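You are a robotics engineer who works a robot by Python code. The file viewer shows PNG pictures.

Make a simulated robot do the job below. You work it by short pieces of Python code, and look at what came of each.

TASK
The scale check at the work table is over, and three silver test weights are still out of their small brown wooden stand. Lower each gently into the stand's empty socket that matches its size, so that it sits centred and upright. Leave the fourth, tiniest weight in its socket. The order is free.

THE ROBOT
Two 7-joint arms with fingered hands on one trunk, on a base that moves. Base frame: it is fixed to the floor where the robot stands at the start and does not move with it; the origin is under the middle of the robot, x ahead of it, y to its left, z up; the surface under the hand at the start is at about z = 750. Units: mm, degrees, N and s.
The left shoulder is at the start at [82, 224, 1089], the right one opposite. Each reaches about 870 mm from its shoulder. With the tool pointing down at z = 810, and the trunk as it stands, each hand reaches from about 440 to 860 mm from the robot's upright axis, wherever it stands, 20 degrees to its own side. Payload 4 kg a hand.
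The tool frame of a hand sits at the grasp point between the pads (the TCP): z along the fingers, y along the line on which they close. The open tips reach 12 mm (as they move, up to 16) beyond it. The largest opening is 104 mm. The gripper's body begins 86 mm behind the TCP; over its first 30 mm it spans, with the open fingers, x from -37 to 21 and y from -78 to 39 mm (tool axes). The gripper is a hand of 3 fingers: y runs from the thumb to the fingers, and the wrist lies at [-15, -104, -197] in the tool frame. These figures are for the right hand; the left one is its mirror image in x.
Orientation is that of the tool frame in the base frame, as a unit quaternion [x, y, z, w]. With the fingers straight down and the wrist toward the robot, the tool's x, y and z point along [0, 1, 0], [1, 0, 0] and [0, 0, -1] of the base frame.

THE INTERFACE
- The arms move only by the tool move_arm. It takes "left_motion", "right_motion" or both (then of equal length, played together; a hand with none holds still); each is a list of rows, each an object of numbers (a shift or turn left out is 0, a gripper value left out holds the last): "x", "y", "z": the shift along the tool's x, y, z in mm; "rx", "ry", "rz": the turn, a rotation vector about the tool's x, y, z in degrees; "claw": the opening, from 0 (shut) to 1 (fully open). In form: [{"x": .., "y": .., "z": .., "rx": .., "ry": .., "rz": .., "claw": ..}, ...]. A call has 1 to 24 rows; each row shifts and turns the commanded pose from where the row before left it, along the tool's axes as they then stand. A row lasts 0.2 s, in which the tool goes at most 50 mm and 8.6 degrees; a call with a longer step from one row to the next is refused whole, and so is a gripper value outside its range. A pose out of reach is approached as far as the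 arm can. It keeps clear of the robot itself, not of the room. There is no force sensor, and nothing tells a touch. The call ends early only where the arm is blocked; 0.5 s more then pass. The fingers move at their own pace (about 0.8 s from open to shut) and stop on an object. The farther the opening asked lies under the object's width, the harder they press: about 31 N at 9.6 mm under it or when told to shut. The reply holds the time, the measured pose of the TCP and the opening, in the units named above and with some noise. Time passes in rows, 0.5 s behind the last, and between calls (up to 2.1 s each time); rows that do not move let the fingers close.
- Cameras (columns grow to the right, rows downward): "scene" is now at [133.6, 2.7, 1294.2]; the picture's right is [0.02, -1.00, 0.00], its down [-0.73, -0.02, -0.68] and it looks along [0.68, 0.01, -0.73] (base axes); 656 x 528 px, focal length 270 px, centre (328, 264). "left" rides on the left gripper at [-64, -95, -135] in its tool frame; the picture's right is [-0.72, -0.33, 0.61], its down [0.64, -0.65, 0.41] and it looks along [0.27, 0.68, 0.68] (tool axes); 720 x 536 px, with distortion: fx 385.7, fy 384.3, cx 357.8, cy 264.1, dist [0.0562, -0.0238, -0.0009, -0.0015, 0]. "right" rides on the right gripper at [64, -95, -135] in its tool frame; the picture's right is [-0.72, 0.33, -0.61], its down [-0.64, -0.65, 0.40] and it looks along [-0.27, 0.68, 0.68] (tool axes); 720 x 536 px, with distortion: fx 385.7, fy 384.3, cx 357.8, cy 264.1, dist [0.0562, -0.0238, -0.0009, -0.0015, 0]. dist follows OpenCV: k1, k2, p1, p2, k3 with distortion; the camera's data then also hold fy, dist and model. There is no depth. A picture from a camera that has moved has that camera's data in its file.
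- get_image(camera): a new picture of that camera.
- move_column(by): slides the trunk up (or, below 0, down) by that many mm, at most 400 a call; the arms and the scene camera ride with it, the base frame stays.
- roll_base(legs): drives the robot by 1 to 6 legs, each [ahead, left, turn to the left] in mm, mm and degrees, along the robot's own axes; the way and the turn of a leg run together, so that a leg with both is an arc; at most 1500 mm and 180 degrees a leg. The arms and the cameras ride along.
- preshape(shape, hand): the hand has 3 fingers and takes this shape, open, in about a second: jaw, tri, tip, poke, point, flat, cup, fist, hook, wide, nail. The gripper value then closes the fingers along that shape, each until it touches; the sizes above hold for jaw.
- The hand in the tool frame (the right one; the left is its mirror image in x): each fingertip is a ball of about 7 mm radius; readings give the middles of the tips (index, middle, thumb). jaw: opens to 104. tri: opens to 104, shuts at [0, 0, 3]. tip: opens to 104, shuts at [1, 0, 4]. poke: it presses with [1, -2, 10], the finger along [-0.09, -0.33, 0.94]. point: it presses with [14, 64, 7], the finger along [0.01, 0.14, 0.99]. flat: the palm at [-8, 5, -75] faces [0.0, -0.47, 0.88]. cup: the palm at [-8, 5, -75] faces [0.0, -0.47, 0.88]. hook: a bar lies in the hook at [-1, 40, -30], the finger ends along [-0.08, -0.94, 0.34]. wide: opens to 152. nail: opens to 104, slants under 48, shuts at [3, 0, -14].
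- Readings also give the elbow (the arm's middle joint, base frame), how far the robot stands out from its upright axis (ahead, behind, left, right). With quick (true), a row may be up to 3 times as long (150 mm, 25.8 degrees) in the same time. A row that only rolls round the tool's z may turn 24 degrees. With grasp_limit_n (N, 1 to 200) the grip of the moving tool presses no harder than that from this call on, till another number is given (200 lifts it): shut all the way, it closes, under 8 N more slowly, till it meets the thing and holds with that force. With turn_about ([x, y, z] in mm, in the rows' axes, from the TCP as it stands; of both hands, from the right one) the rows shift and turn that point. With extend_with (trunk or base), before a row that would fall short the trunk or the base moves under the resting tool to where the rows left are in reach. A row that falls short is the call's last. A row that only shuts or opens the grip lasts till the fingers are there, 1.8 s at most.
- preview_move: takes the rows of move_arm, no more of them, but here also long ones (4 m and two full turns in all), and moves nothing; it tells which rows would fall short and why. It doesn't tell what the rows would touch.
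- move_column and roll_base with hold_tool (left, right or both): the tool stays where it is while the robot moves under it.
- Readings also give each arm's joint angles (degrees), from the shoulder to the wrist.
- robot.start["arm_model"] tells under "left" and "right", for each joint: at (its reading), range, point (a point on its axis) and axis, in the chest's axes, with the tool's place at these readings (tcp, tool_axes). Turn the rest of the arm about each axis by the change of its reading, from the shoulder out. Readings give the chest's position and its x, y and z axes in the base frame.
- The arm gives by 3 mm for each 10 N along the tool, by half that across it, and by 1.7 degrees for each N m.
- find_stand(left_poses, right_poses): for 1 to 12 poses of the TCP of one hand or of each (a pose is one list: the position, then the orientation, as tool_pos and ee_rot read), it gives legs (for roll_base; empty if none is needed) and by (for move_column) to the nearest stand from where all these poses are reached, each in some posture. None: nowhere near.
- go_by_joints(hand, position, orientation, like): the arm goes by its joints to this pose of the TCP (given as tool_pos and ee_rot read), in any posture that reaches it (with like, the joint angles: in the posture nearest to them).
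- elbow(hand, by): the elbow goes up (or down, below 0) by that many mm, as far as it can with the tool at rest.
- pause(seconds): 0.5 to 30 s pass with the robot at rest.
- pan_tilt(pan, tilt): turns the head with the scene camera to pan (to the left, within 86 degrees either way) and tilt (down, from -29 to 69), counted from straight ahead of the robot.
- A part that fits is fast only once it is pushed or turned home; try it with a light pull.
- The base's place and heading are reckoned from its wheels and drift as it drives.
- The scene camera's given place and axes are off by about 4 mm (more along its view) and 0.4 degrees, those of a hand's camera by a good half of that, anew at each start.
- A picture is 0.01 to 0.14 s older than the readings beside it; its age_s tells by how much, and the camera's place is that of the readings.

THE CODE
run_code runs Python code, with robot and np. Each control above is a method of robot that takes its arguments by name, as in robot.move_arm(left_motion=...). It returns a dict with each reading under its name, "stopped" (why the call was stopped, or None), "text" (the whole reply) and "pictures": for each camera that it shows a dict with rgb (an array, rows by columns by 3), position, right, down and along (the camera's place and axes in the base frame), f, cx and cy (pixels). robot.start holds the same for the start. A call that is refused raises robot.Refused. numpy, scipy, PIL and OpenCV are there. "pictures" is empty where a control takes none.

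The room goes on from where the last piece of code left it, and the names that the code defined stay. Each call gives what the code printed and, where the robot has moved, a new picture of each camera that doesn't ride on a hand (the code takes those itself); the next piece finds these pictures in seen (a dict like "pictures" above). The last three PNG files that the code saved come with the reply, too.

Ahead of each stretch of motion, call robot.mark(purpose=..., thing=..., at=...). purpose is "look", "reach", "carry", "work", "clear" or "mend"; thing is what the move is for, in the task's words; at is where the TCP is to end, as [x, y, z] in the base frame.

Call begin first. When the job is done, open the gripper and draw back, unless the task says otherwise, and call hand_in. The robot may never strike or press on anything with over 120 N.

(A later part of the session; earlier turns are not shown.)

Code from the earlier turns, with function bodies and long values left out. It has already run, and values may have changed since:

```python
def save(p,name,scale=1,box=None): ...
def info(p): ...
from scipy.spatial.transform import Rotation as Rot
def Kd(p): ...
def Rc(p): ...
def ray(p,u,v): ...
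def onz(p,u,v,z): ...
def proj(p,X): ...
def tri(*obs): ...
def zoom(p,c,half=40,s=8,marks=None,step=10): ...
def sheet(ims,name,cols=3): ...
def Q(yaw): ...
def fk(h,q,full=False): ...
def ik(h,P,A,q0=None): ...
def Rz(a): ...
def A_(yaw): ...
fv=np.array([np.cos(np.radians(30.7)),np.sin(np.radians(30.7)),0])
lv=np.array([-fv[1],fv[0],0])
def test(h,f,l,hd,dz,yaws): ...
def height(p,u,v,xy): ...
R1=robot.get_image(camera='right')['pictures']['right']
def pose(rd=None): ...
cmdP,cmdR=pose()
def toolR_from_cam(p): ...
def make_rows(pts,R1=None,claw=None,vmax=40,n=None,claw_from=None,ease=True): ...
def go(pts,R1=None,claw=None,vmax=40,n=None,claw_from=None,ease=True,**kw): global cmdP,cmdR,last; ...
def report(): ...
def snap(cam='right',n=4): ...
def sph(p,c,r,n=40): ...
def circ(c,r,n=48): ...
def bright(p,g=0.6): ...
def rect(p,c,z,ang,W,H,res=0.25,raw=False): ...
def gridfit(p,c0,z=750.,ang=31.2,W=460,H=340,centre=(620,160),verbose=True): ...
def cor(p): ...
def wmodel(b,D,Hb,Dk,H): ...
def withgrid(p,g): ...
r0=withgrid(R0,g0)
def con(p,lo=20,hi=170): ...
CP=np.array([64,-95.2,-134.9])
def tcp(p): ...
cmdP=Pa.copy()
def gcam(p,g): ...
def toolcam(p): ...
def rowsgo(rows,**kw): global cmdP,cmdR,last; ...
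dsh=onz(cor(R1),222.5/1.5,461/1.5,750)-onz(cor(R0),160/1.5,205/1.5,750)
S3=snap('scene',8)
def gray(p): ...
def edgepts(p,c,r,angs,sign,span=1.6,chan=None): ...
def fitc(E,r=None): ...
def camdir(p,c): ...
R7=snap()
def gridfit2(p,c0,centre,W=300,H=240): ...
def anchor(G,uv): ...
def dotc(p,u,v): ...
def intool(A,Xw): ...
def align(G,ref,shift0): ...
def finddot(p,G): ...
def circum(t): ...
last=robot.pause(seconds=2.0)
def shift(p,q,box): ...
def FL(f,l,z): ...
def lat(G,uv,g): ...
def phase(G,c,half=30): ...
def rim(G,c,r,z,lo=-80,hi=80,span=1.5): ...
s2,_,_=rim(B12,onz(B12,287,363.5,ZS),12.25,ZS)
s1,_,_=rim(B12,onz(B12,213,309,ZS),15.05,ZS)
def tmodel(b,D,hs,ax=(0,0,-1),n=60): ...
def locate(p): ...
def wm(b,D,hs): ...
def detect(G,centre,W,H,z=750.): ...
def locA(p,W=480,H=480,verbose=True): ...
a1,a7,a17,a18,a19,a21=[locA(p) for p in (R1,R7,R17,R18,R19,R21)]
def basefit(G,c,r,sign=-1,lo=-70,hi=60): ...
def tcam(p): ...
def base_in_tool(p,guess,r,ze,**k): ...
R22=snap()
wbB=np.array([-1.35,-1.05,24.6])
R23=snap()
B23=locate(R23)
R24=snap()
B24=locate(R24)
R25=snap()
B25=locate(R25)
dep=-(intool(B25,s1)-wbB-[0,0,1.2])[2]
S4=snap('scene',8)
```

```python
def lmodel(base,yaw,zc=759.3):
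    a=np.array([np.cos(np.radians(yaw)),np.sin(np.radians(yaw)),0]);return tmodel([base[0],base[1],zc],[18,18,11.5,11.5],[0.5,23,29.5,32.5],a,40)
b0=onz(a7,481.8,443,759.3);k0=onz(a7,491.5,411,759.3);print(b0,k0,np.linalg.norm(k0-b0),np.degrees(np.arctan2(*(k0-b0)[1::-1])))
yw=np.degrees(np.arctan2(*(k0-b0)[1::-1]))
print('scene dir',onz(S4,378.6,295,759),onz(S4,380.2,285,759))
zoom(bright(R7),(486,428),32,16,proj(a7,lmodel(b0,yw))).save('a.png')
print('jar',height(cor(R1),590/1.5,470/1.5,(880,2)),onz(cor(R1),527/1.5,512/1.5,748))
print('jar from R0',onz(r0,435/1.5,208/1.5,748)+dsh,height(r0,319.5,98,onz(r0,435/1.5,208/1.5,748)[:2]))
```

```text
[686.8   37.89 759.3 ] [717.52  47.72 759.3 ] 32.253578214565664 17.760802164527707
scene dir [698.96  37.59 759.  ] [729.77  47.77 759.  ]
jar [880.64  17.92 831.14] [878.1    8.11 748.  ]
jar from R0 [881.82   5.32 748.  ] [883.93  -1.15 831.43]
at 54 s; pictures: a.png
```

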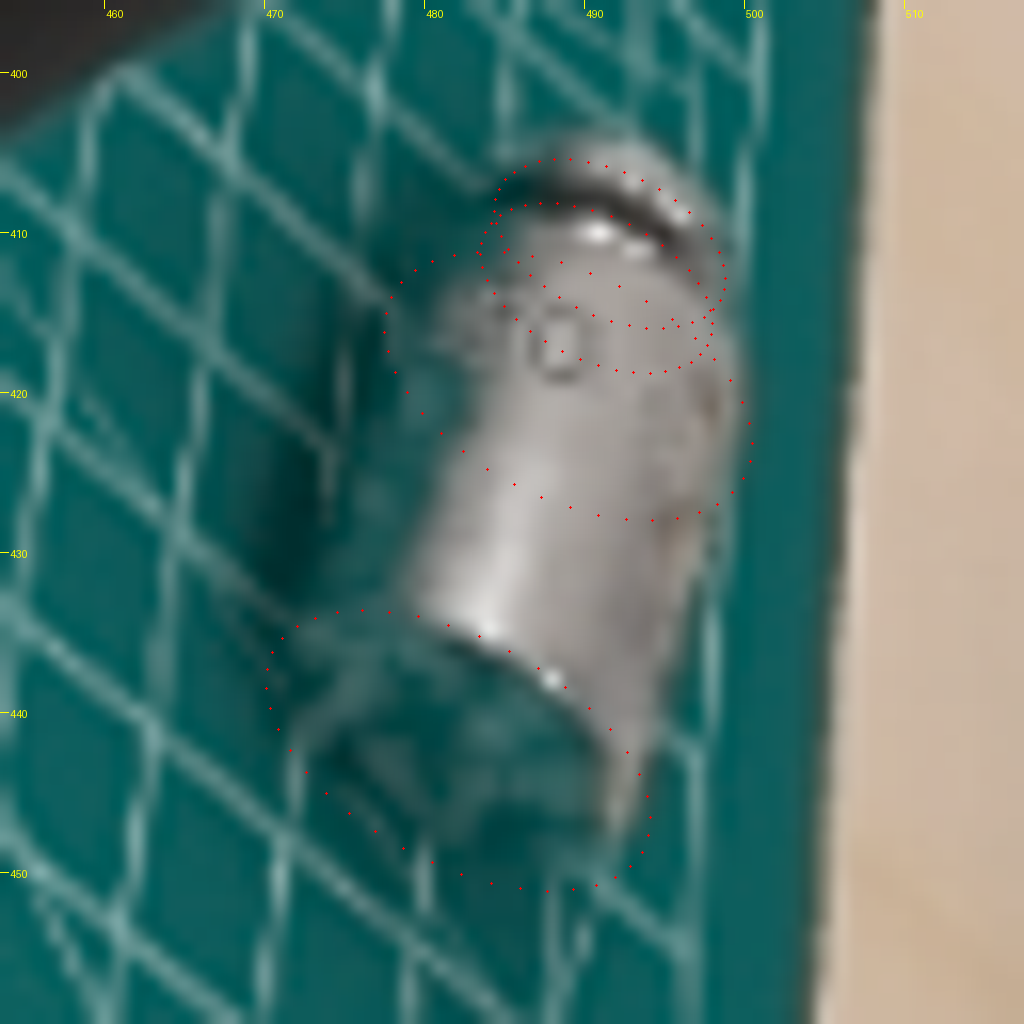

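```python
def RL(yaw,lean): return Rot.from_quat(Q(yaw))*Rot.from_euler('y',lean,degrees=True)
ch=np.array(last['chest position']);CA=np.array(last['chest axes'])
PP=np.array([704.2,39.8,760])
q=last['right_joint angles']
def show(P,Rr,q0):
    q,e,mg=ik('right',CA@(np.array(P)-ch),CA@Rr.as_matrix(),q0);_,_,pts=fk('right',q,True);W=[CA.T@p+ch for p in pts]
    cam=np.array(P)+Rr.apply(CP)
    print(q.round(),'err',round(e,1),'mg',round(mg),'elbow',W[3].round(),'wrist',W[5].round(),'cam',cam.round());return q
for th in (25,32): q1=show(PP,RL(107.8,th),q)
for yaw in (107.8,90,70,50):
    qq=q1
    print('final yaw',yaw)
    for t in (.33,.66,1):
        qq=show(PP+(FL(640,-250,772)-PP)*t,RL(107.8+(yaw-107.8)*t,32-84*t),qq)
```

```text
[ 52.  44. -53.  73. 110. -74. -43.] err 0.0 mg 41 elbow [ 669. -306.  973.] wrist [828. -30. 932.] cam [732. -51. 909.]
[ 53.  41. -53.  65. 114. -80. -44.] err 0.0 mg 35 elbow [ 667. -285.  969.] wrist [848. -24. 919.] cam [750. -46. 908.]
final yaw 107.8
[ 48.  48. -52.  93.  90. -60. -34.] err 0.0 mg 51 elbow [ 665. -335.  973.] wrist [756. -27. 960.] cam [673. -44. 903.]
[ 42.  48. -53. 111.  51. -52. -19.] err 0.0 mg 33 elbow [ 650. -353.  948.] wrist [657. -32. 955.] cam [609. -38. 866.]
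[ 33.  41. -56. 118.   5. -52. -11.] err 0.0 mg 26 elbow [ 613. -351.  892.] wrist [571. -32. 905.] cam [568. -23. 805.]
final yaw 90
[ 47.  49. -51.  96.  86. -58. -26.] err 0.0 mg 48 elbow [ 662. -343.  969.] wrist [746. -33. 960.] cam [663. -41. 903.]
[ 45.  48. -57. 114.  39. -56.   2.] err 0.0 mg 30 elbow [ 655. -344.  955.] wrist [634. -23. 955.] cam [585. -19. 866.]
[ 41.  36. -66. 116.  -6. -73.  11.] err 0.0 mg 28 elbow [ 628. -299.  903.] wrist [532.   7. 905.] cam [532.  17. 805.]
final yaw 70
[ 44.  49. -49.  99.  79. -57. -17.] err 0.0 mg 45 elbow [ 658. -350.  962.] wrist [735. -38. 960.] cam [651. -36. 903.]
[ 47.  46. -60. 115.  29. -65.  19.] err 0.0 mg 29 elbow [ 658. -326.  953.] wrist [610.  -8. 955.] cam [564.   7. 866.]
[ 49.  27. -71. 108.  -7. -94.  25.] err 0.0 mg 21 elbow [ 628. -233.  910.] wrist [505.  64. 905.] cam [508.  72. 805.]
final yaw 50
[ 42.  49. -47. 101.  72. -58.  -8.] err 0.0 mg 43 elbow [ 651. -355.  951.] wrist [723. -42. 960.] cam [640. -30. 903.]
[ 51.  43. -65. 114.  23. -75.  35.] err 0.0 mg 30 elbow [ 663. -301.  960.] wrist [590.  12. 955.] cam [548.  37. 866.]
[  94.   16. -113.   96.   44.  -94.   76.] err 0.0 mg 21 elbow [ 628.  -85. 1111.] wrist [499. 126. 905.] cam [505. 133. 805.]
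at 54 s; pictures: none, as the robot has not moved
```

```python
go([cmdP+[0,0,55],cmdP+np.array([0,0,85])-18*fv],vmax=30)
R27=snap();B27=locate(R27)
robot.mark(purpose='mend',thing='small silver test weight, fallen on the mat',at=PP.tolist())
last=robot.preshape(shape='tip',hand='right');print(last['text'])
R28=snap();save(R28,'r.png',2)
m=np.vstack([circ(s1,15.05),wm(s1-[0,0,9.2],[28,18],[38,52]),circ(s2,12.25),wm(s2-[0,0,9.2],[22,14],[31,42.5])])
zoom(con(R27,5,170),(305,390),70,8,proj(B27,m)).save('a.png')
```

```text
t 55.7 stopped None pos [957.3  76.7 865.8] err [ 1.03 -0.62  2.6 ] roterr [-0.06, -0.1, -0.07] open 43.7 tips [[6.9, 29.1, 3.9], [-11.0, 29.1, 4.6], [0.7, -28.7, 3.2]] q [71.9, 45.0, -62.2, 62.4, 60.9, -58.5, 35.9]
n 122 rms 0.03 height over mat 249.36 mat z 749.84 rot corr (f,l,z) [-0.19, -0.03, -0.01]
loc-cor [-1.12  2.47 -0.84]
clock: 56.6
left_tool_pos: [440.0, 335.1, 1019.6]
left_ee_rot: [0.489, 0.872, -0.001, 0.001]
left_opening: 103.9
left_shape: jaw
left_fingertips: [[-6.7, 58.2, 3.2], [11.6, 58.5, 4.3], [-0.1, -58.9, 2.8]]
left_joint angles: [35.4, 57.4, 5.0, 132.5, 62.6, -114.4, 43.8]
left_elbow: [144.0, 391.3, 982.9]
right_tool_pos: [957.2, 76.8, 865.3]
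right_ee_rot: [0.489, 0.872, 0.0, 0.0]
right_opening: 95.2
right_shape: tip
right_fingertips: [[1.2, 54.5, 2.5], [-8.3, -3.5, -42.3], [-0.1, -59.3, 2.1]]
right_joint angles: [71.9, 44.9, -62.2, 62.2, 61.0, -58.5, 35.8]
right_elbow: [694.9, -260.0, 1067.0]
trunk travel left (down, up): [-506.0, 434.0]
robot x, y, heading: [181.8, -142.3, 31.6]
stands out: [840.0, 334.0, 558.0, 434.0]
chest position: [185.7, -142.0, 1090.9]
chest axes: [[0.8531, 0.5217, -0.0028], [-0.5217, 0.8531, -0.0005], [0.0022, 0.0019, 1.0]]
head pan, tilt: [1.3, 47.0]
at 57 s; pictures: scene, r.png, a.png
```

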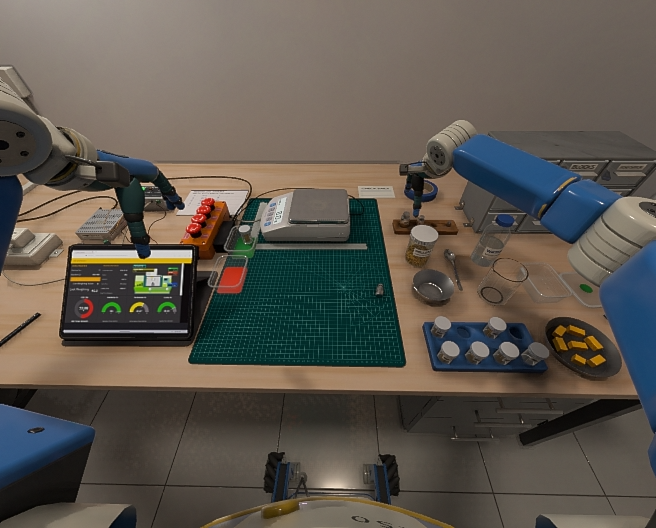

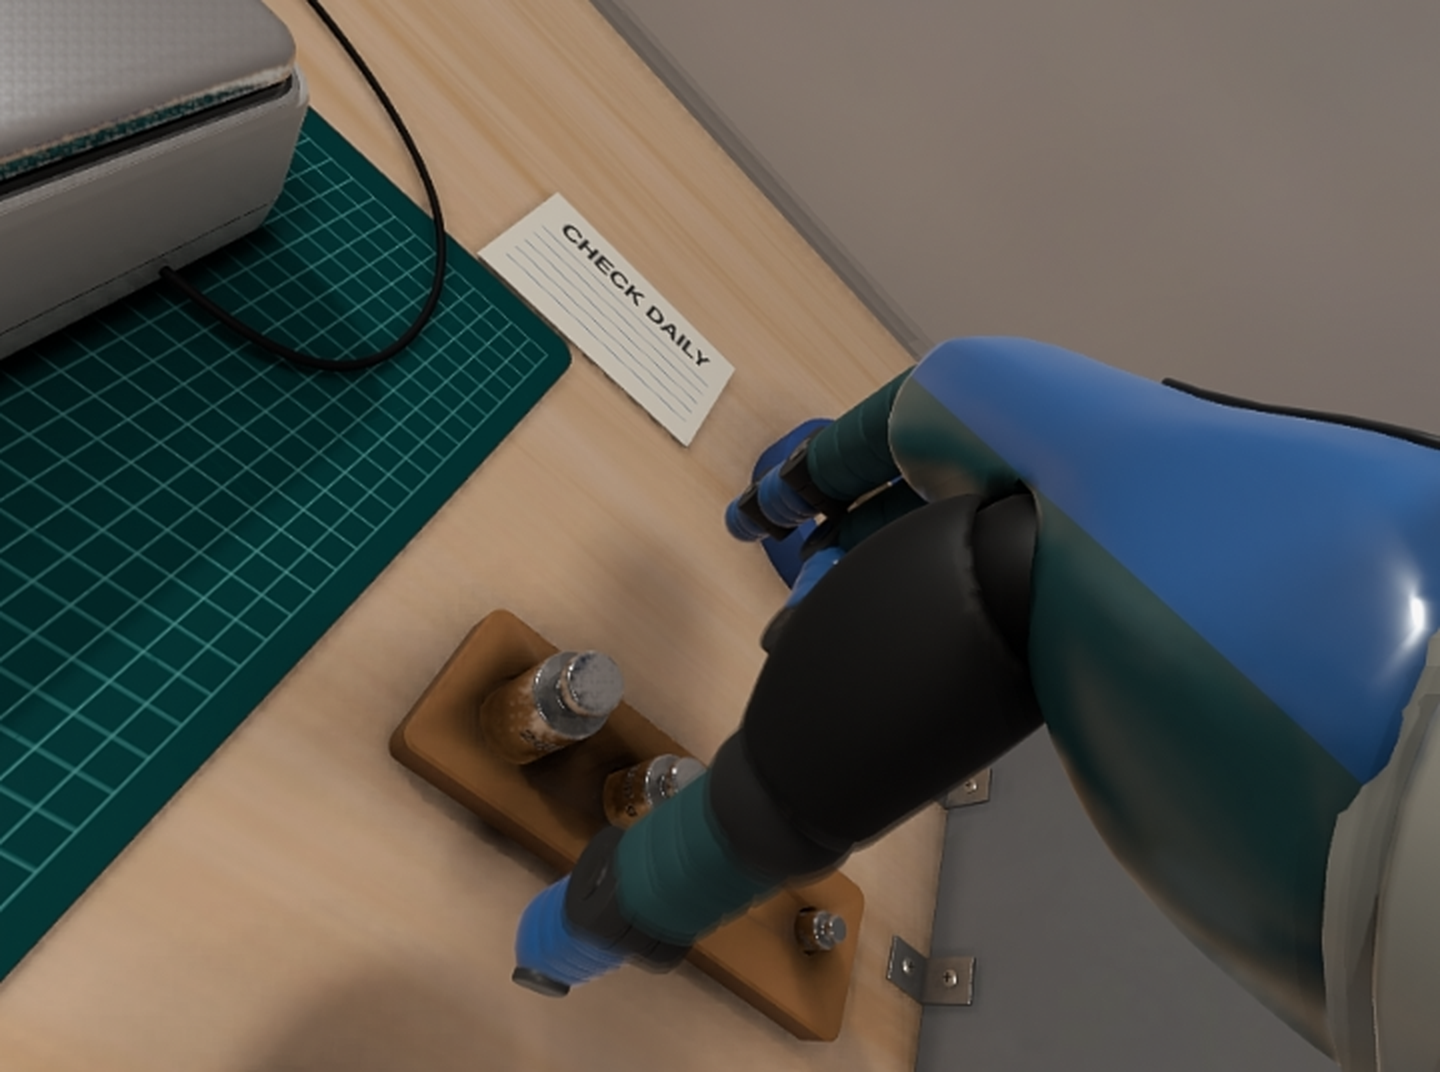

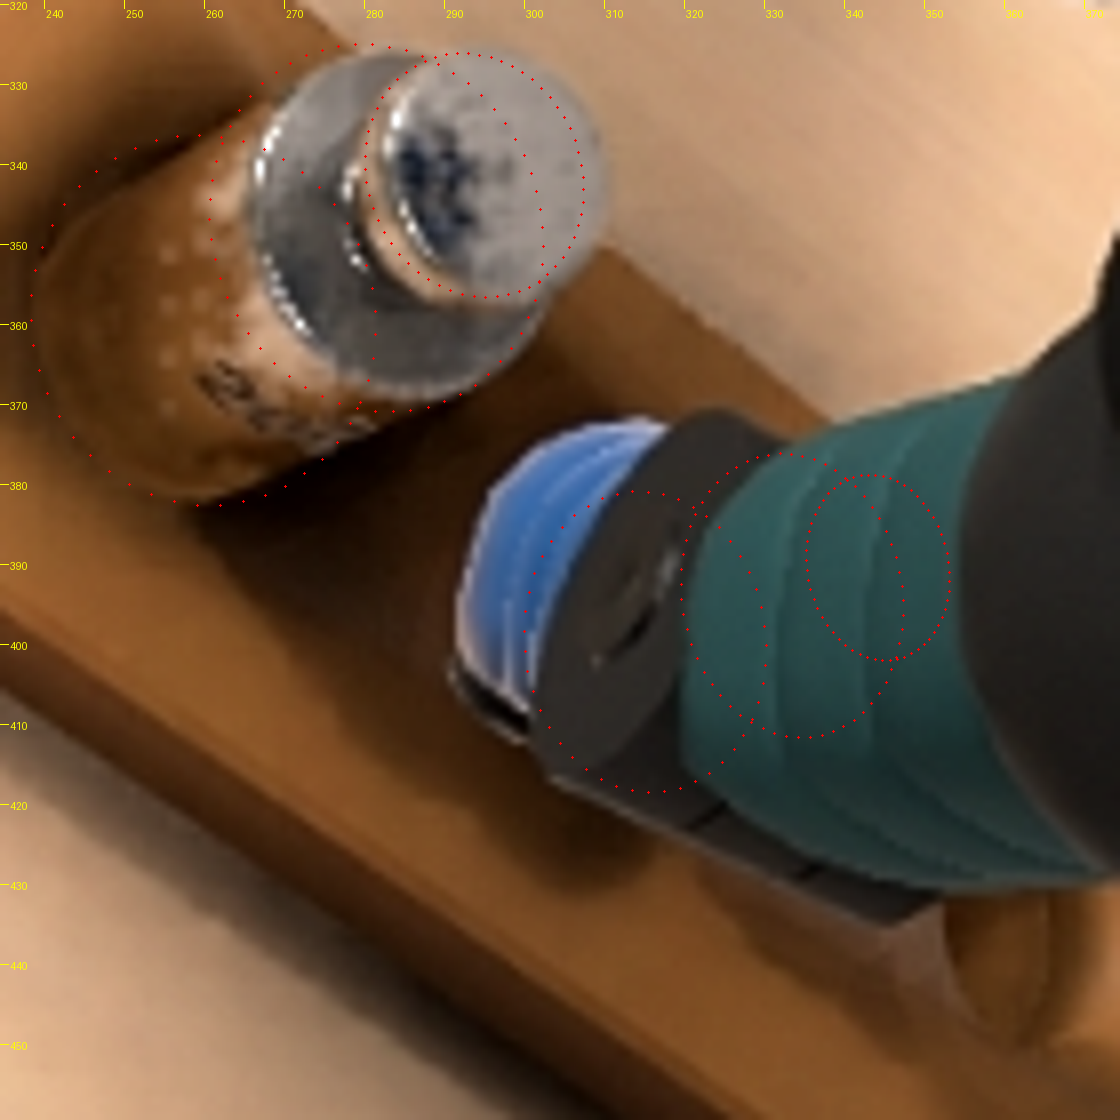

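```python
RA=RL(107.8,31)
PIN=np.array([0.6,0,3.3])
tg=PP-RA.apply(PIN)-RA.apply([0,0,45])
pts=[[850,85,880],[765,60,850],tg]
rows,_,_,path=make_rows(pts,RA,claw=.36,claw_from=1.0,vmax=40);print(path.round(),len(rows))
print(robot.preview_move(right_motion=rows)['text'])
# clearance of wrist and hand body to the jar's lid along the way
rr=cmdR
for w,p in zip(rows,path):
    rr=rr*Rot.from_rotvec(np.radians([w['rx'],w['ry'],w['rz']]))
    out=[]
    for pt in ([-15,-104,-197],[-28,-78,-116],[-28,-68,-60],[0,-68,10]):
        Xp=p+rr.apply(pt);dh=max(0,np.linalg.norm(Xp[:2]-[883,2])-31);out.append(round(float(np.hypot(dh,max(0,Xp[2]-834)))))
    print(out,end=' ')
```

```text
[[950.  78. 864.]
 [933.  79. 867.]
 [911.  80. 870.]
 [890.  82. 873.]
 [868.  82. 874.]
 [846.  80. 874.]
 [825.  77. 870.]
 [805.  72. 864.]
 [786.  66. 856.]
 [768.  61. 845.]
 [752.  56. 831.]
 [739.  51. 815.]
 [731.  48. 804.]
 [728.  48. 801.]] 14
every row is in reach
right fingertips at the last pose, as now bent (base frame): [[710.0, 100.0, 800.0], [760.0, 53.0, 838.0], [746.0, -9.0, 801.0]]
[228, 146, 90, 23] [232, 150, 94, 25] [236, 153, 97, 31] [239, 156, 99, 37] [240, 156, 100, 45] [237, 153, 98, 54] [230, 147, 93, 62] [221, 138, 85, 71] [208, 126, 77, 80] [192, 111, 68, 89] [171, 93, 58, 98] [148, 72, 51, 104] [133, 60, 50, 108] [128, 56, 51, 109]
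at 59 s; pictures: scene
```

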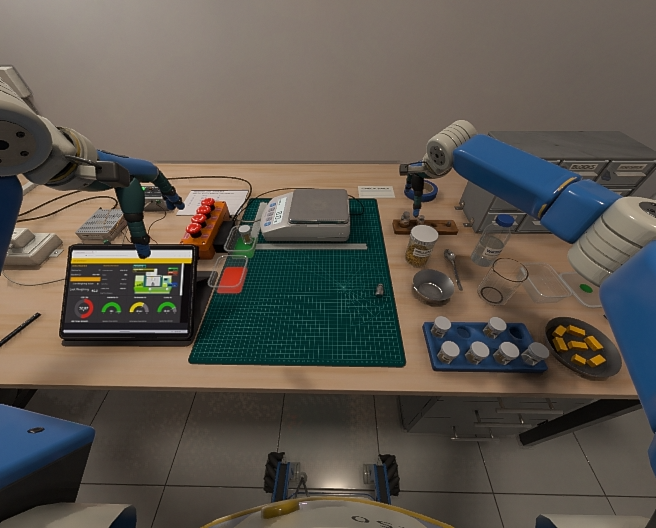

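```python
go(pts,RA,claw=.36,claw_from=1.0,vmax=40);print(last['right_elbow'])
R29=snap();save(R29,'r.png',2);a29=locA(R29)
zoom(bright(R29),(300,355),60,8,proj(a29,lmodel(b0,yw))).save('a.png')
```

```text
t 64.4 stopped None pos [729.2  47.2 801.3] err [ 0.82 -0.36  0.21] roterr [0.22, -0.08, 0.17] open 37.1 tips [[0.0, 25.7, 3.5], [-9.4, -3.9, -46.5], [0.0, -25.1, 3.2]] q [55.4, 39.6, -46.5, 62.5, 110.9, -85.8, -42.2]
[673.6, -273.9, 982.6]
n 642 / 681 rms 0.12 loc-cor [ 0.07 -0.27 -0.68] rot [ 0.04  0.06 -0.01]
at 64 s; pictures: scene, r.png, a.png
```

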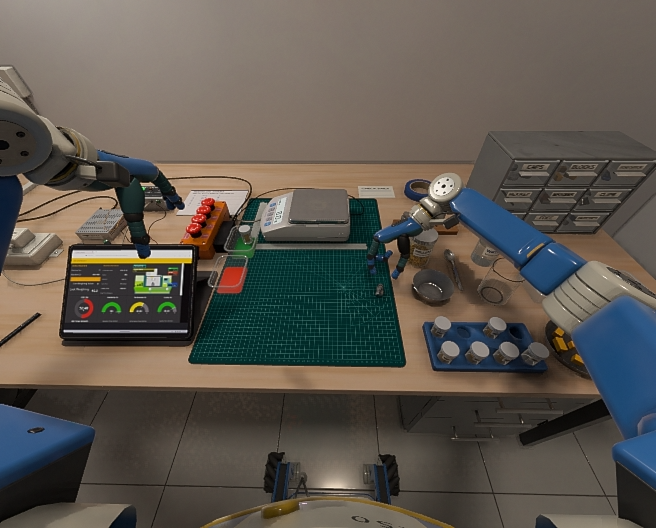

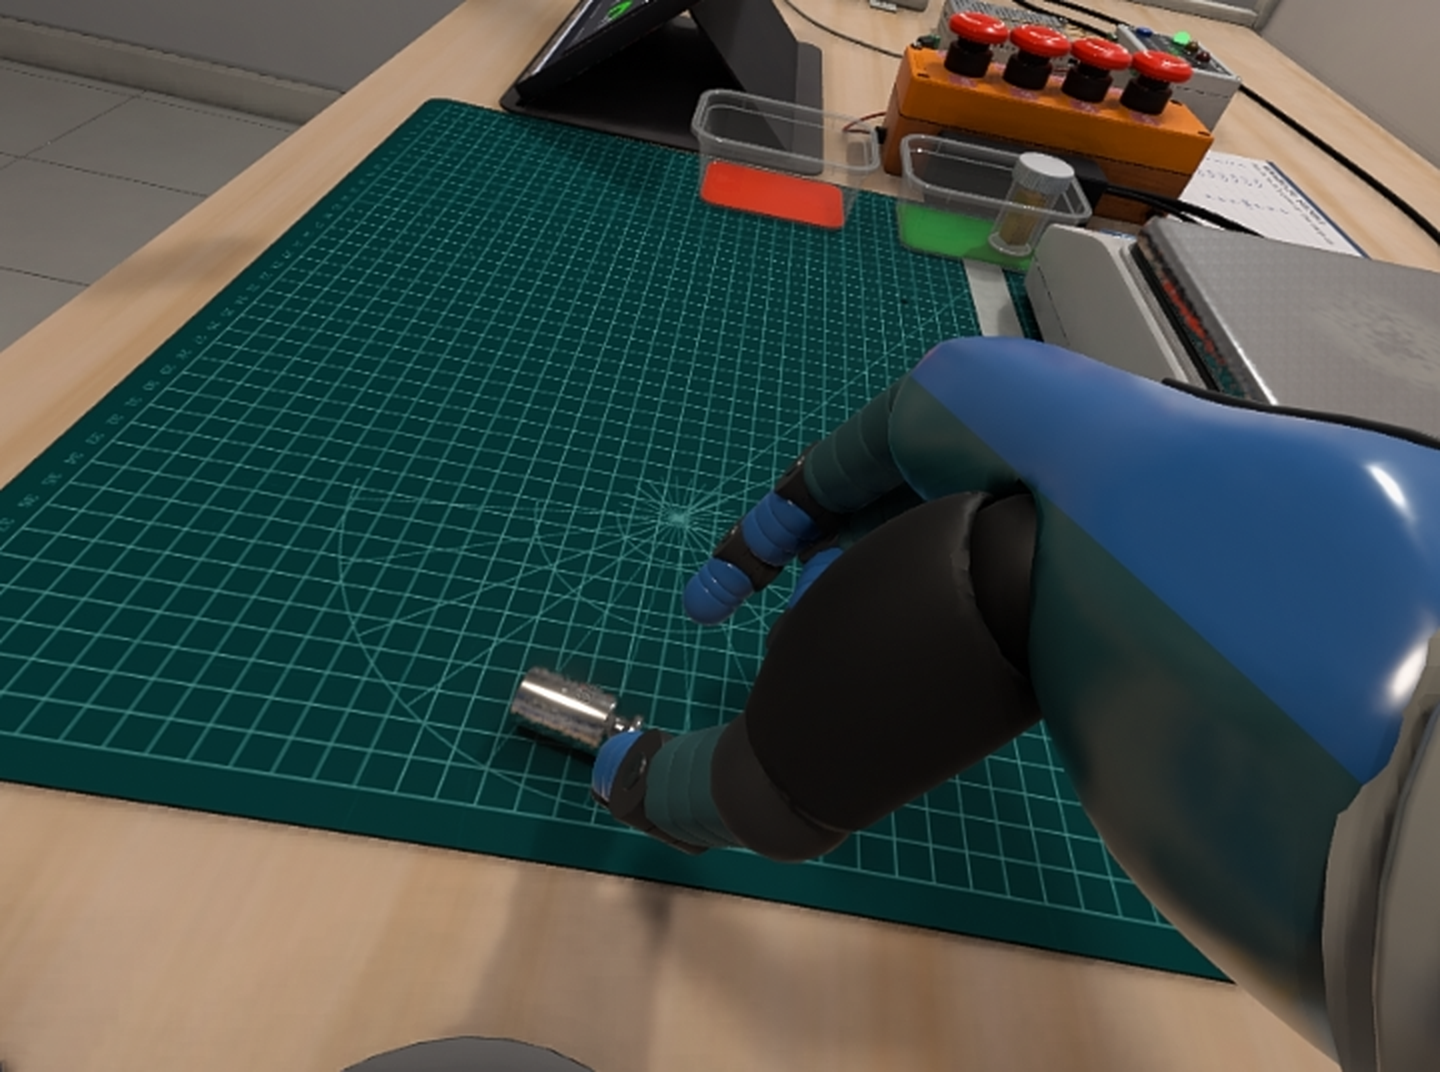

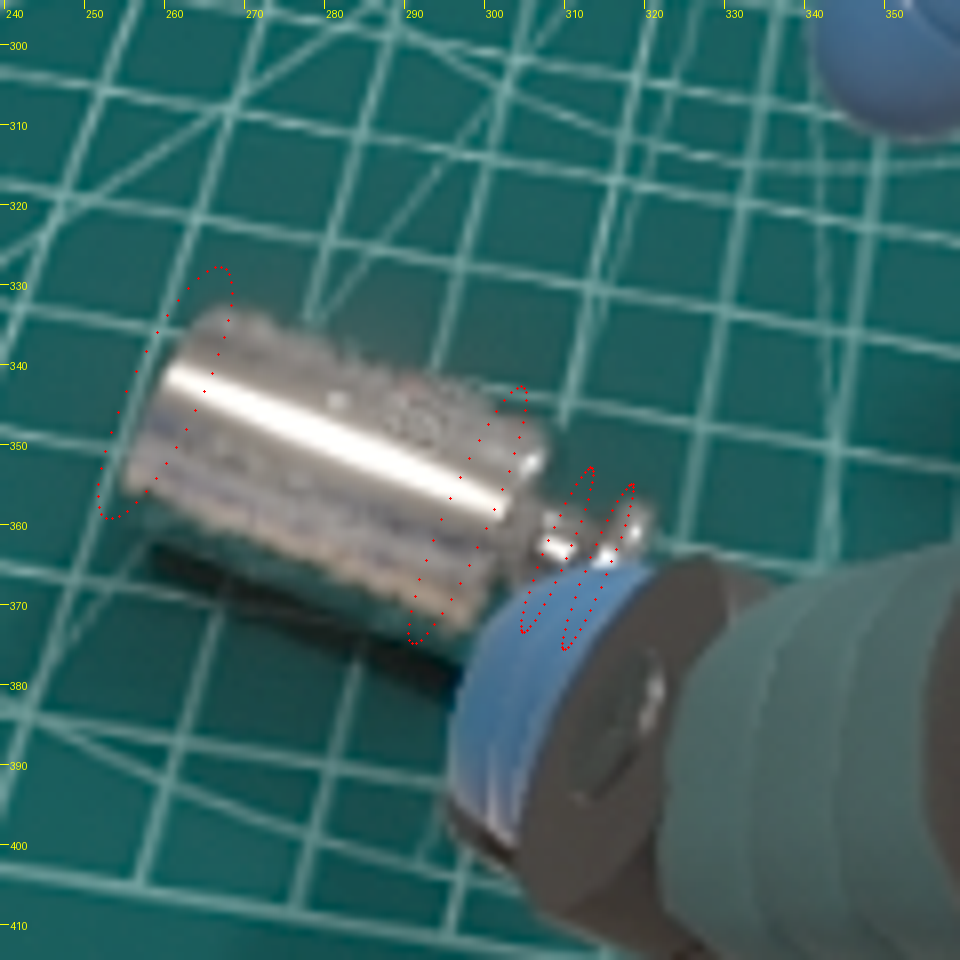

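```python
print(tri((a7,481.8,443),(a29,261,346)),tri((a7,491.8,409.5),(a29,316.5,368)))
bL=onz(a29,261,346,759.5);kL=onz(a29,316.3,367.5,759.5);aL=(kL-bL);print(bL,kL,np.linalg.norm(aL),np.degrees(np.arctan2(aL[1],aL[0])));aL/=np.linalg.norm(aL)
def lm(b,a): return tmodel(b,[18,18,11.5,11.5],[0.7,23.5,30,33],a,40)
sheet([zoom(bright(R29),(290,355),40,10,proj(a29,lm(bL,aL))),zoom(bright(R7),(486,428),32,12,proj(a7,lm(bL,aL)))],'a.png',2)
pin=bL+15.5*aL
print('pinch in TC',intool(a29,pin),'axis in tool',intool(a29,pin+aL)-intool(a29,pin))
```

```text
(array([688.13,  37.4 , 758.32]), [0.2, 0.2]) (array([719.56,  47.84, 758.7 ]), [0.2, 0.2])
[688.74  37.09 759.5 ] [719.43  47.44 759.5 ] 32.387639747762734 18.633212043985306
pinch in TC [ 0.98  2.17 49.29] axis in tool [-0.86  0.02 -0.51]
at 64 s; pictures: a.png
```

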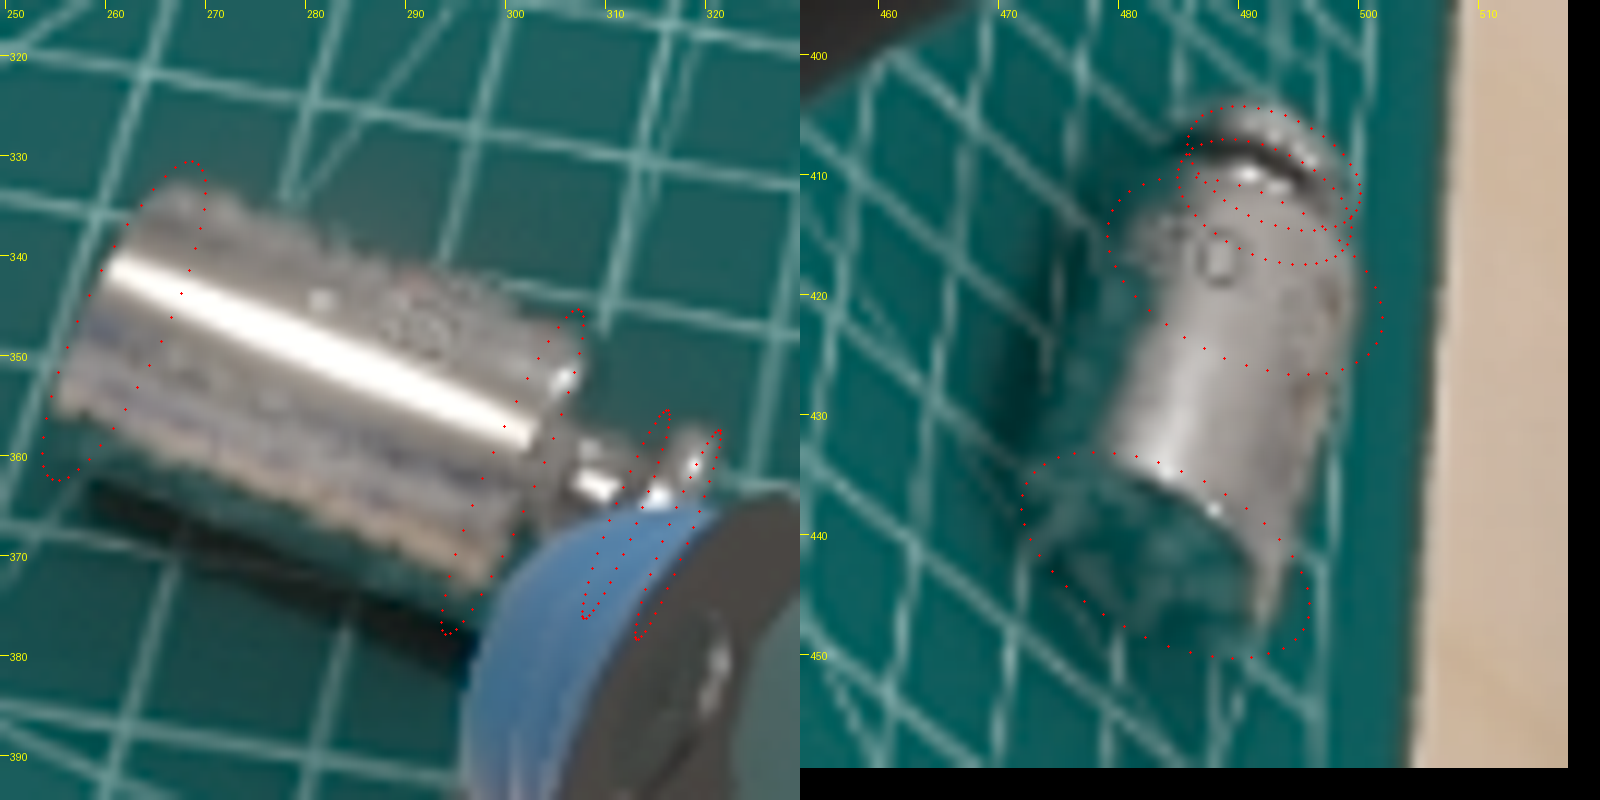

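```python
bL=np.array([688.1,37.4,758.6]);aL=np.array([719.6,47.8,758.6])-bL;aL/=np.linalg.norm(aL)
pin=bL+16*aL
PTC=np.array([-1.2,2.1,5.8])
d=intool(a29,pin)-PTC;print(d)
tg=cmdP+cmdR.apply(d)
go([tg-cmdR.apply([0,0,22]),tg],claw=0.29,claw_from=0.36,vmax=14)
R30=snap();a30=locA(R30);save(R30,'r.png',2)
e=intool(a30,pin)-PTC;print('pinch minus centre (tool)',e,'world',cmdR.apply(e))
S5=snap('scene',8)
def lm(b,a): return tmodel(b,[17.3,17.3,11.3,11.3],[0.7,24.3,30.5,33.3],a,40)
sheet([zoom(bright(R30),(335,345),56,8,proj(a30,lm(bL,aL))),zoom(bright(S5),(381,285),28,16)],'a.png',2)
```

```text
[ 1.73  0.46 44.27]
t 65.8 stopped None pos [705.4  39.  765.5] err [ 0.29 -1.58  1.46] roterr [0.22, -0.08, 0.17] open 27.6 tips [[-0.4, 22.1, 4.4], [-9.4, -3.9, -46.5], [0.2, -22.6, 2.9]] q [50.4, 40.0, -46.9, 67.6, 109.1, -82.0, -41.8]
n 633 / 663 rms 0.12 loc-cor [ 0.94  0.57 -0.14] rot [ 0.05  0.15 -0.13]
pinch minus centre (tool) [-1.24  0.05  0.83] world [ 0.59  0.24 -1.34]
at 66 s; pictures: scene, r.png, a.png
```

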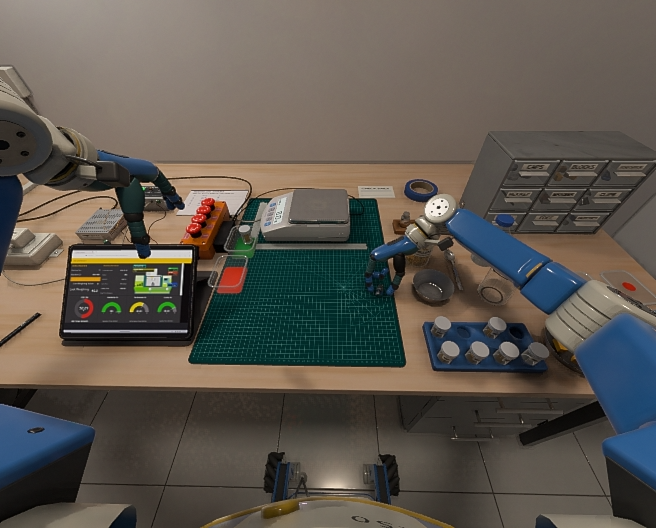

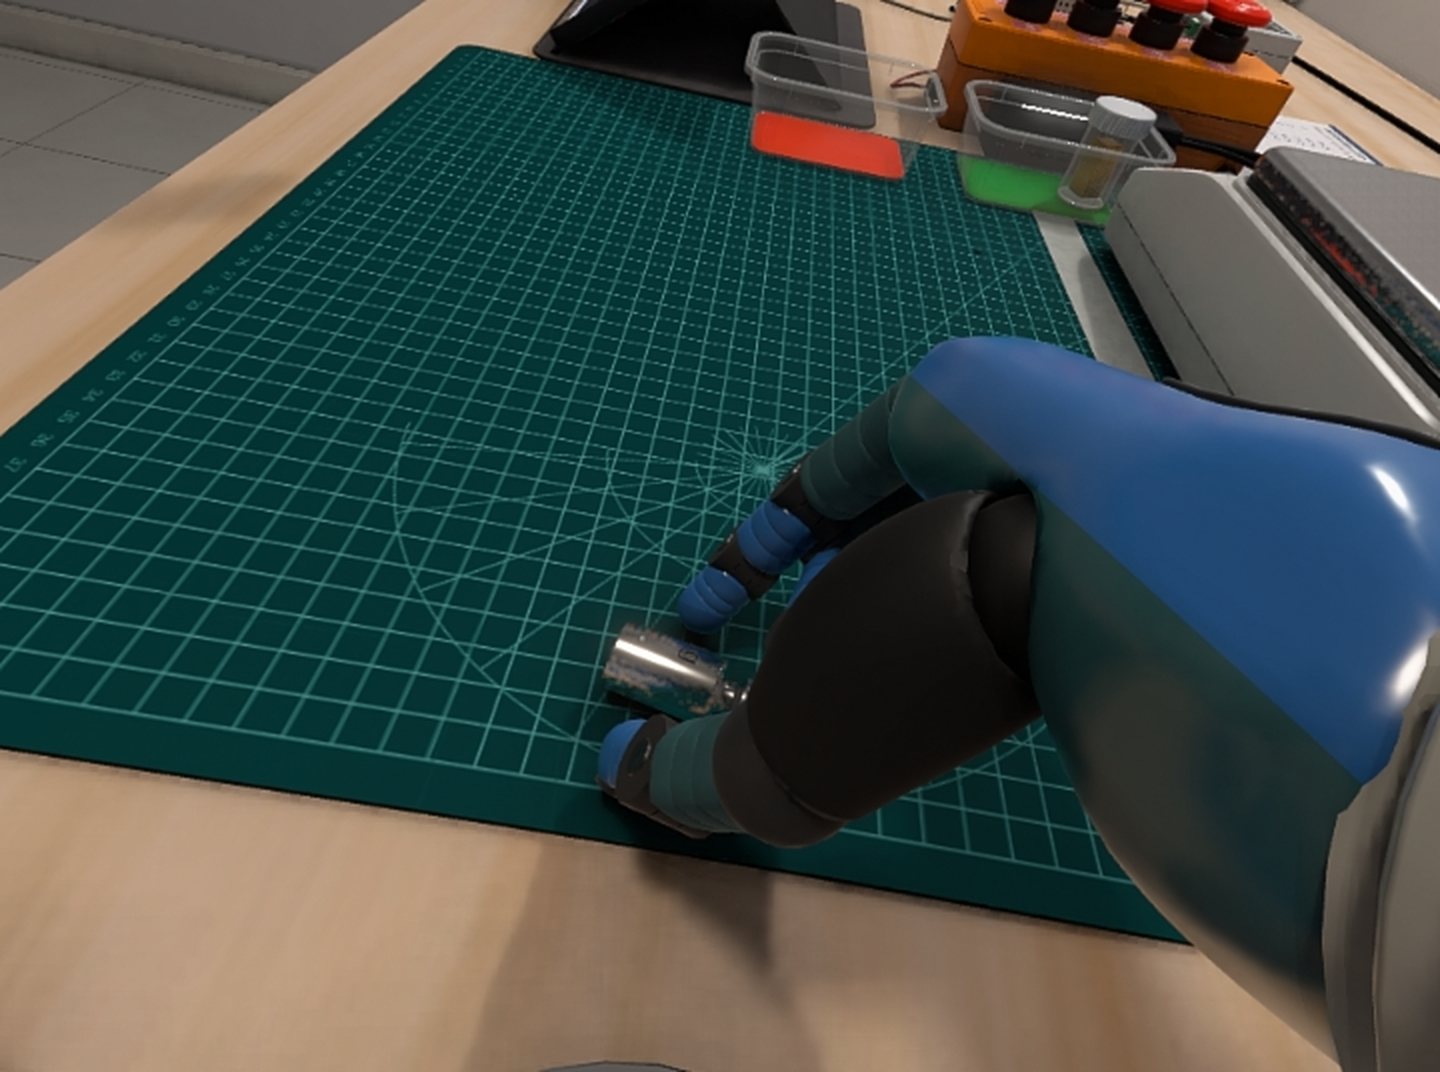

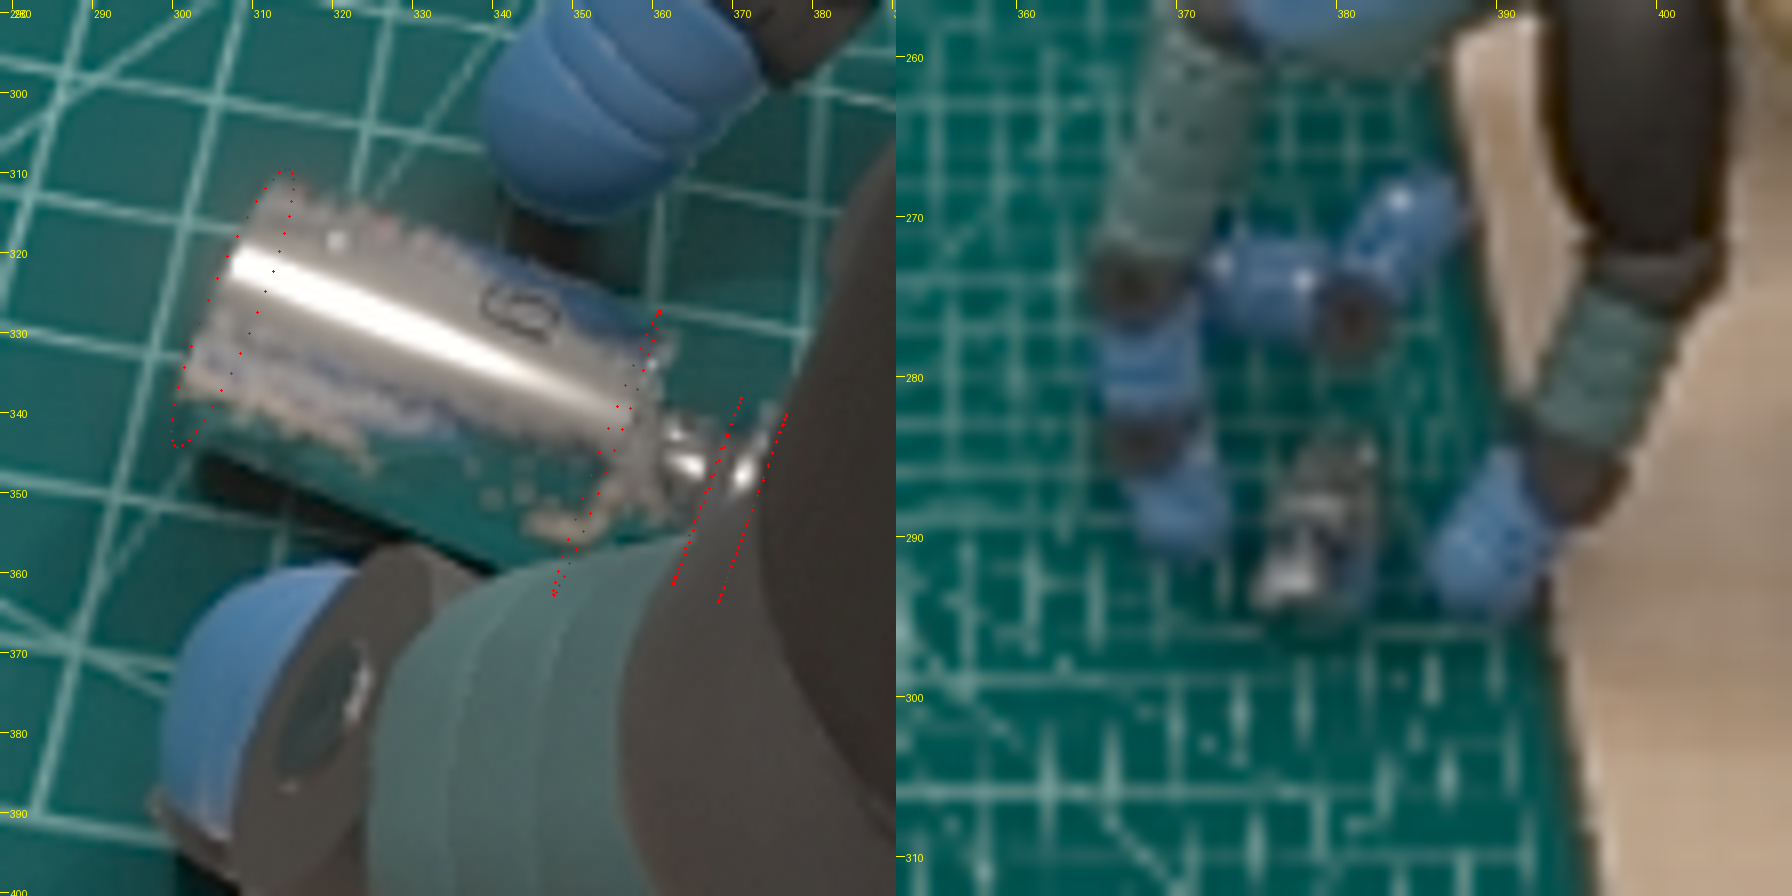

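```python
d=cmdR.inv().apply([0,0,-1.7])
rowsgo([{'x':float(d[0]),'y':float(d[1]),'z':float(d[2]),'claw':0.23},{'claw':0.08},{},{}],grasp_limit_n=9)
R31=snap();a31=locA(R31);print('pinch minus centre',cmdR.apply(intool(a31,pin)-PTC))
go([cmdP+[0,0,6]],n=2)
R32=snap()
print(shift(R31,R32,(304,312,345,340)))
sheet([zoom(bright(R31),(335,340),50,9,proj(a31,lm(bL,aL))),zoom(bright(R32),(335,340),50,9,proj(a31,lm(bL,aL)))],'a.png',2)
```

```text
t 68.2 stopped None pos [705.4  39.5 763.9] err [ 0.29 -1.08  1.56] roterr [0.04, 0.0, -0.02] open 14.9 tips [[1.2, 13.0, 4.0], [-9.1, -3.4, -54.8], [0.3, -13.6, 3.6]] q [50.4, 39.8, -46.9, 67.1, 109.0, -82.1, -42.1]
n 638 / 674 rms 0.12 loc-cor [ 0.62  1.14 -0.79] rot [ 0.15  0.03 -0.21]
pinch minus centre [-0.11  0.21  0.23]
t 68.9 stopped None pos [705.3  40.8 768.8] err [0.19 0.22 0.46] roterr [0.08, -0.1, 0.09] open 14.9 tips [[1.2, 13.0, 4.0], [-9.1, -3.4, -54.8], [0.0, -13.8, 3.1]] q [50.5, 40.0, -46.7, 67.8, 109.0, -82.2, -41.5]
[0.05 0.15 0.98]
at 69 s; pictures: scene, a.png
```

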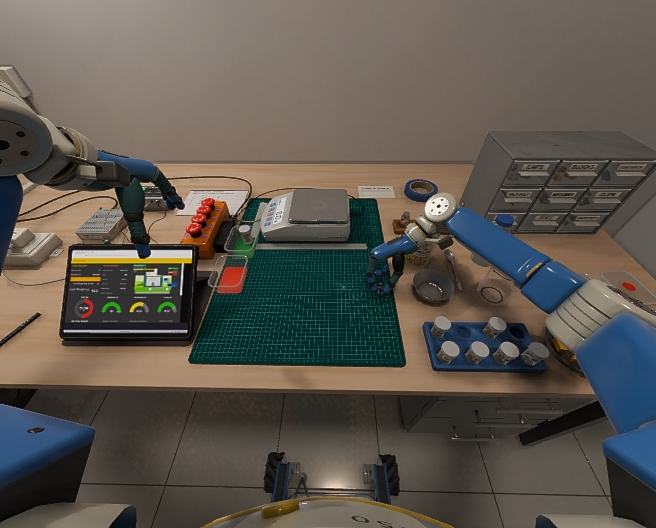

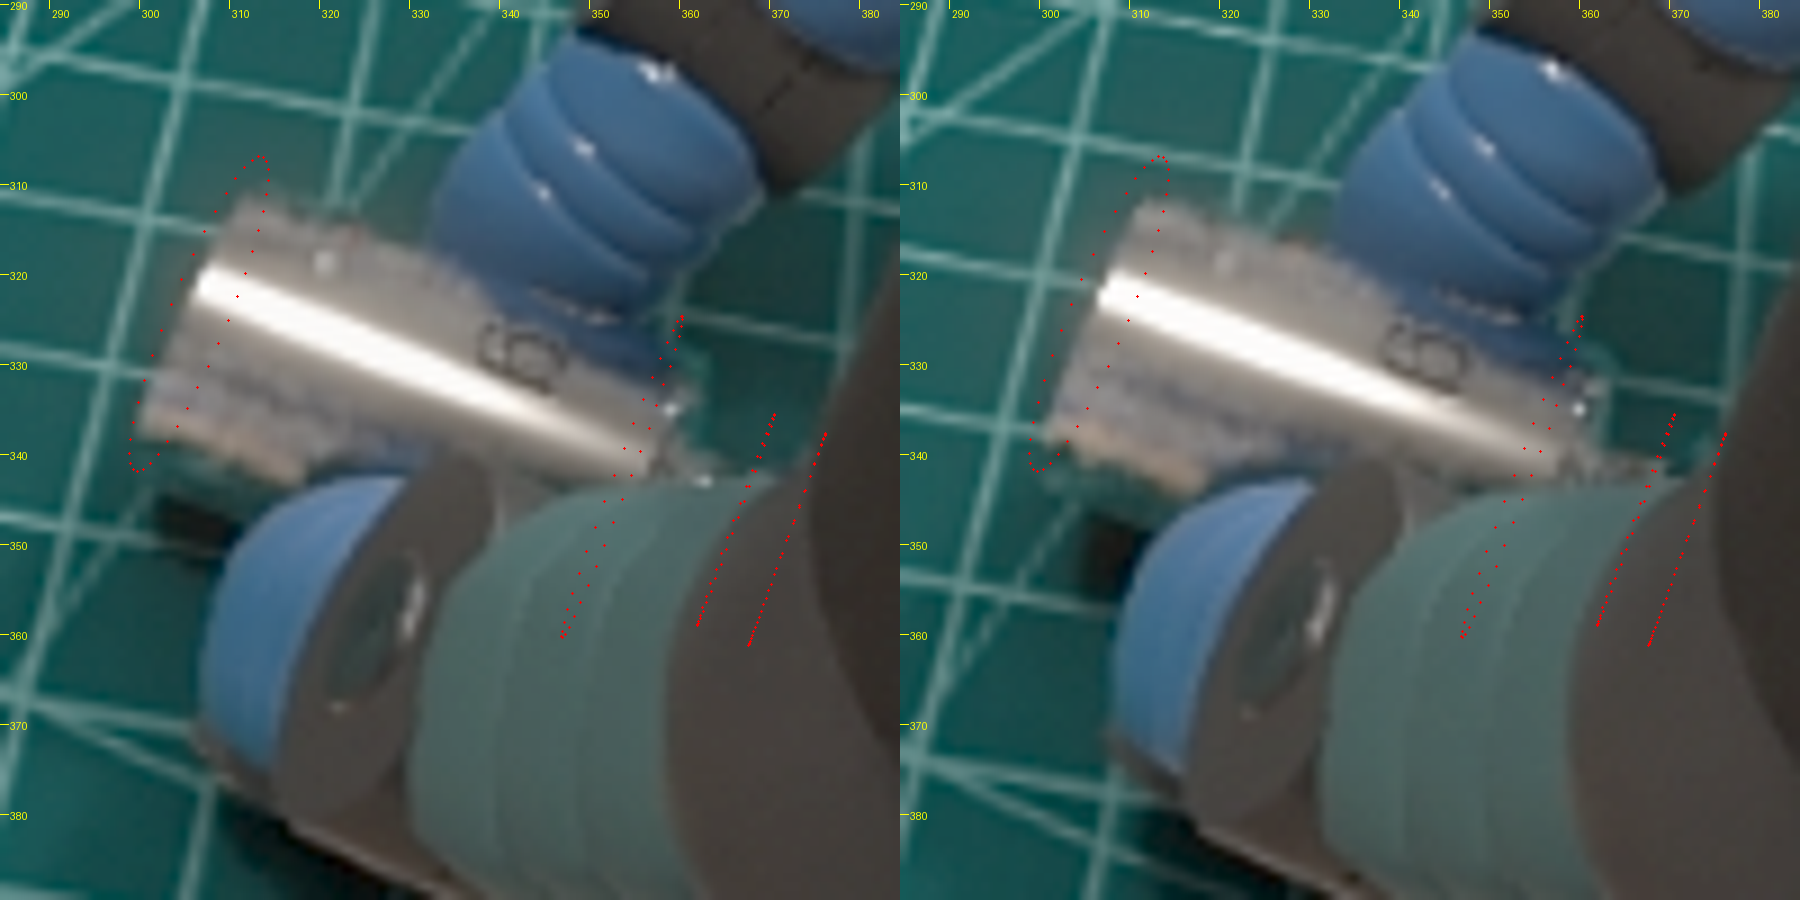

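```python
RE=RL(107.8,-55)
pinT=np.array([0.3,0,3.5])
p_now=cmdP+cmdR.apply(pinT);print(p_now,p_now@fv,p_now@lv)
zmat_cmd=p_now[2]-6-8.6
dest=FL(668,-280,zmat_cmd+24)
tg=dest-RE.apply(pinT)
mid=0.72*cmdP+0.28*tg;mid[2]=zmat_cmd+28
pts=[mid,tg]
rows,_,_,path=make_rows(pts,RE,n=15);print(path.round(1),max(abs(w['ry']) for w in rows))
print(robot.preview_move(right_motion=rows)['text'])
qq=last['right_joint angles']
for t in (.33,.66,1): qq=show(cmdP+(tg-cmdP)*t,RL(107.8,31-86*t),qq)
```

```text
[703.15  39.95 765.49] 625.0018667467649 -324.6394651776821
[[705.3  41.7 769. ]
 [705.8  45.  771.2]
 [706.5  49.1 773.6]
 [707.2  53.4 775.6]
 [708.   57.9 776.9]
 [708.7  62.6 777.6]
 [709.5  67.3 777.9]
 [710.3  72.  778. ]
 [711.   76.8 778. ]
 [711.8  81.5 777.9]
 [712.6  86.2 777.7]
 [713.4  91.  777.5]
 [714.1  95.7 777.3]
 [714.6  98.5 777.2]
 [714.8  99.5 777.1]] 6.661
every row is in reach
right fingertips at the last pose, as now bent (base frame): [[714.0, 113.0, 775.0], [679.0, 84.0, 817.0], [722.0, 87.0, 776.0]]
[ 45.  47. -46.  93.  87. -64. -36.] err 0.0 mg 51 elbow [ 659. -336.  959.] wrist [763. -32. 968.] cam [682. -48. 909.]
[ 39.  48. -48. 110.  52. -53. -25.] err 0.0 mg 34 elbow [ 644. -362.  940.] wrist [675. -42. 958.] cam [630. -47. 868.]
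[ 30.  43. -52. 116.   6. -47. -16.] err 0.0 mg 28 elbow [ 608. -368.  892.] wrist [601. -47. 903.] cam [604. -36. 802.]
at 69 s; pictures: scene
```

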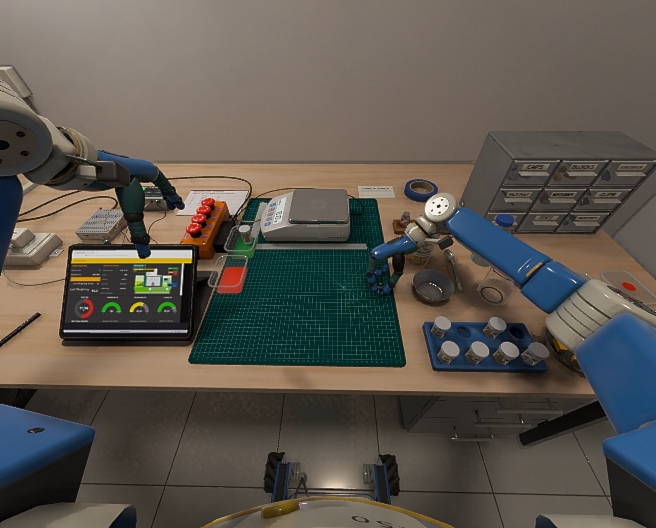

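```python
robot.mark(purpose='mend',thing='small silver test weight: stand it upright on the mat',at=[float(tg[0]),float(tg[1]),771])
go(pts,RE,n=15);print(last['right_elbow'])
R33=snap();save(R33,'r.png',2);S6=snap('scene',8)
print(shift(R32,R33,(304,312,345,340)))
sheet([zoom(bright(R33),(335,340),50,9,proj(a31,lm(bL,aL))),zoom(bright(S6),(358,275),30,15)],'a.png',2)
```

```text
t 72.2 stopped None pos [714.4  98.3 778.6] err [-0.37 -1.16  1.46] roterr [-0.16, 0.13, -0.1] open 11.9 tips [[0.5, 13.9, 3.2], [-8.9, -3.2, -55.5], [1.1, -13.7, 3.0]] q [31.3, 44.4, -52.7, 117.1, 6.2, -47.6, -14.2]
[612.4, -367.3, 897.3]
(np.int64(6), np.int64(0), np.float32(0.42431343))
at 72 s; pictures: scene, r.png, a.png
```

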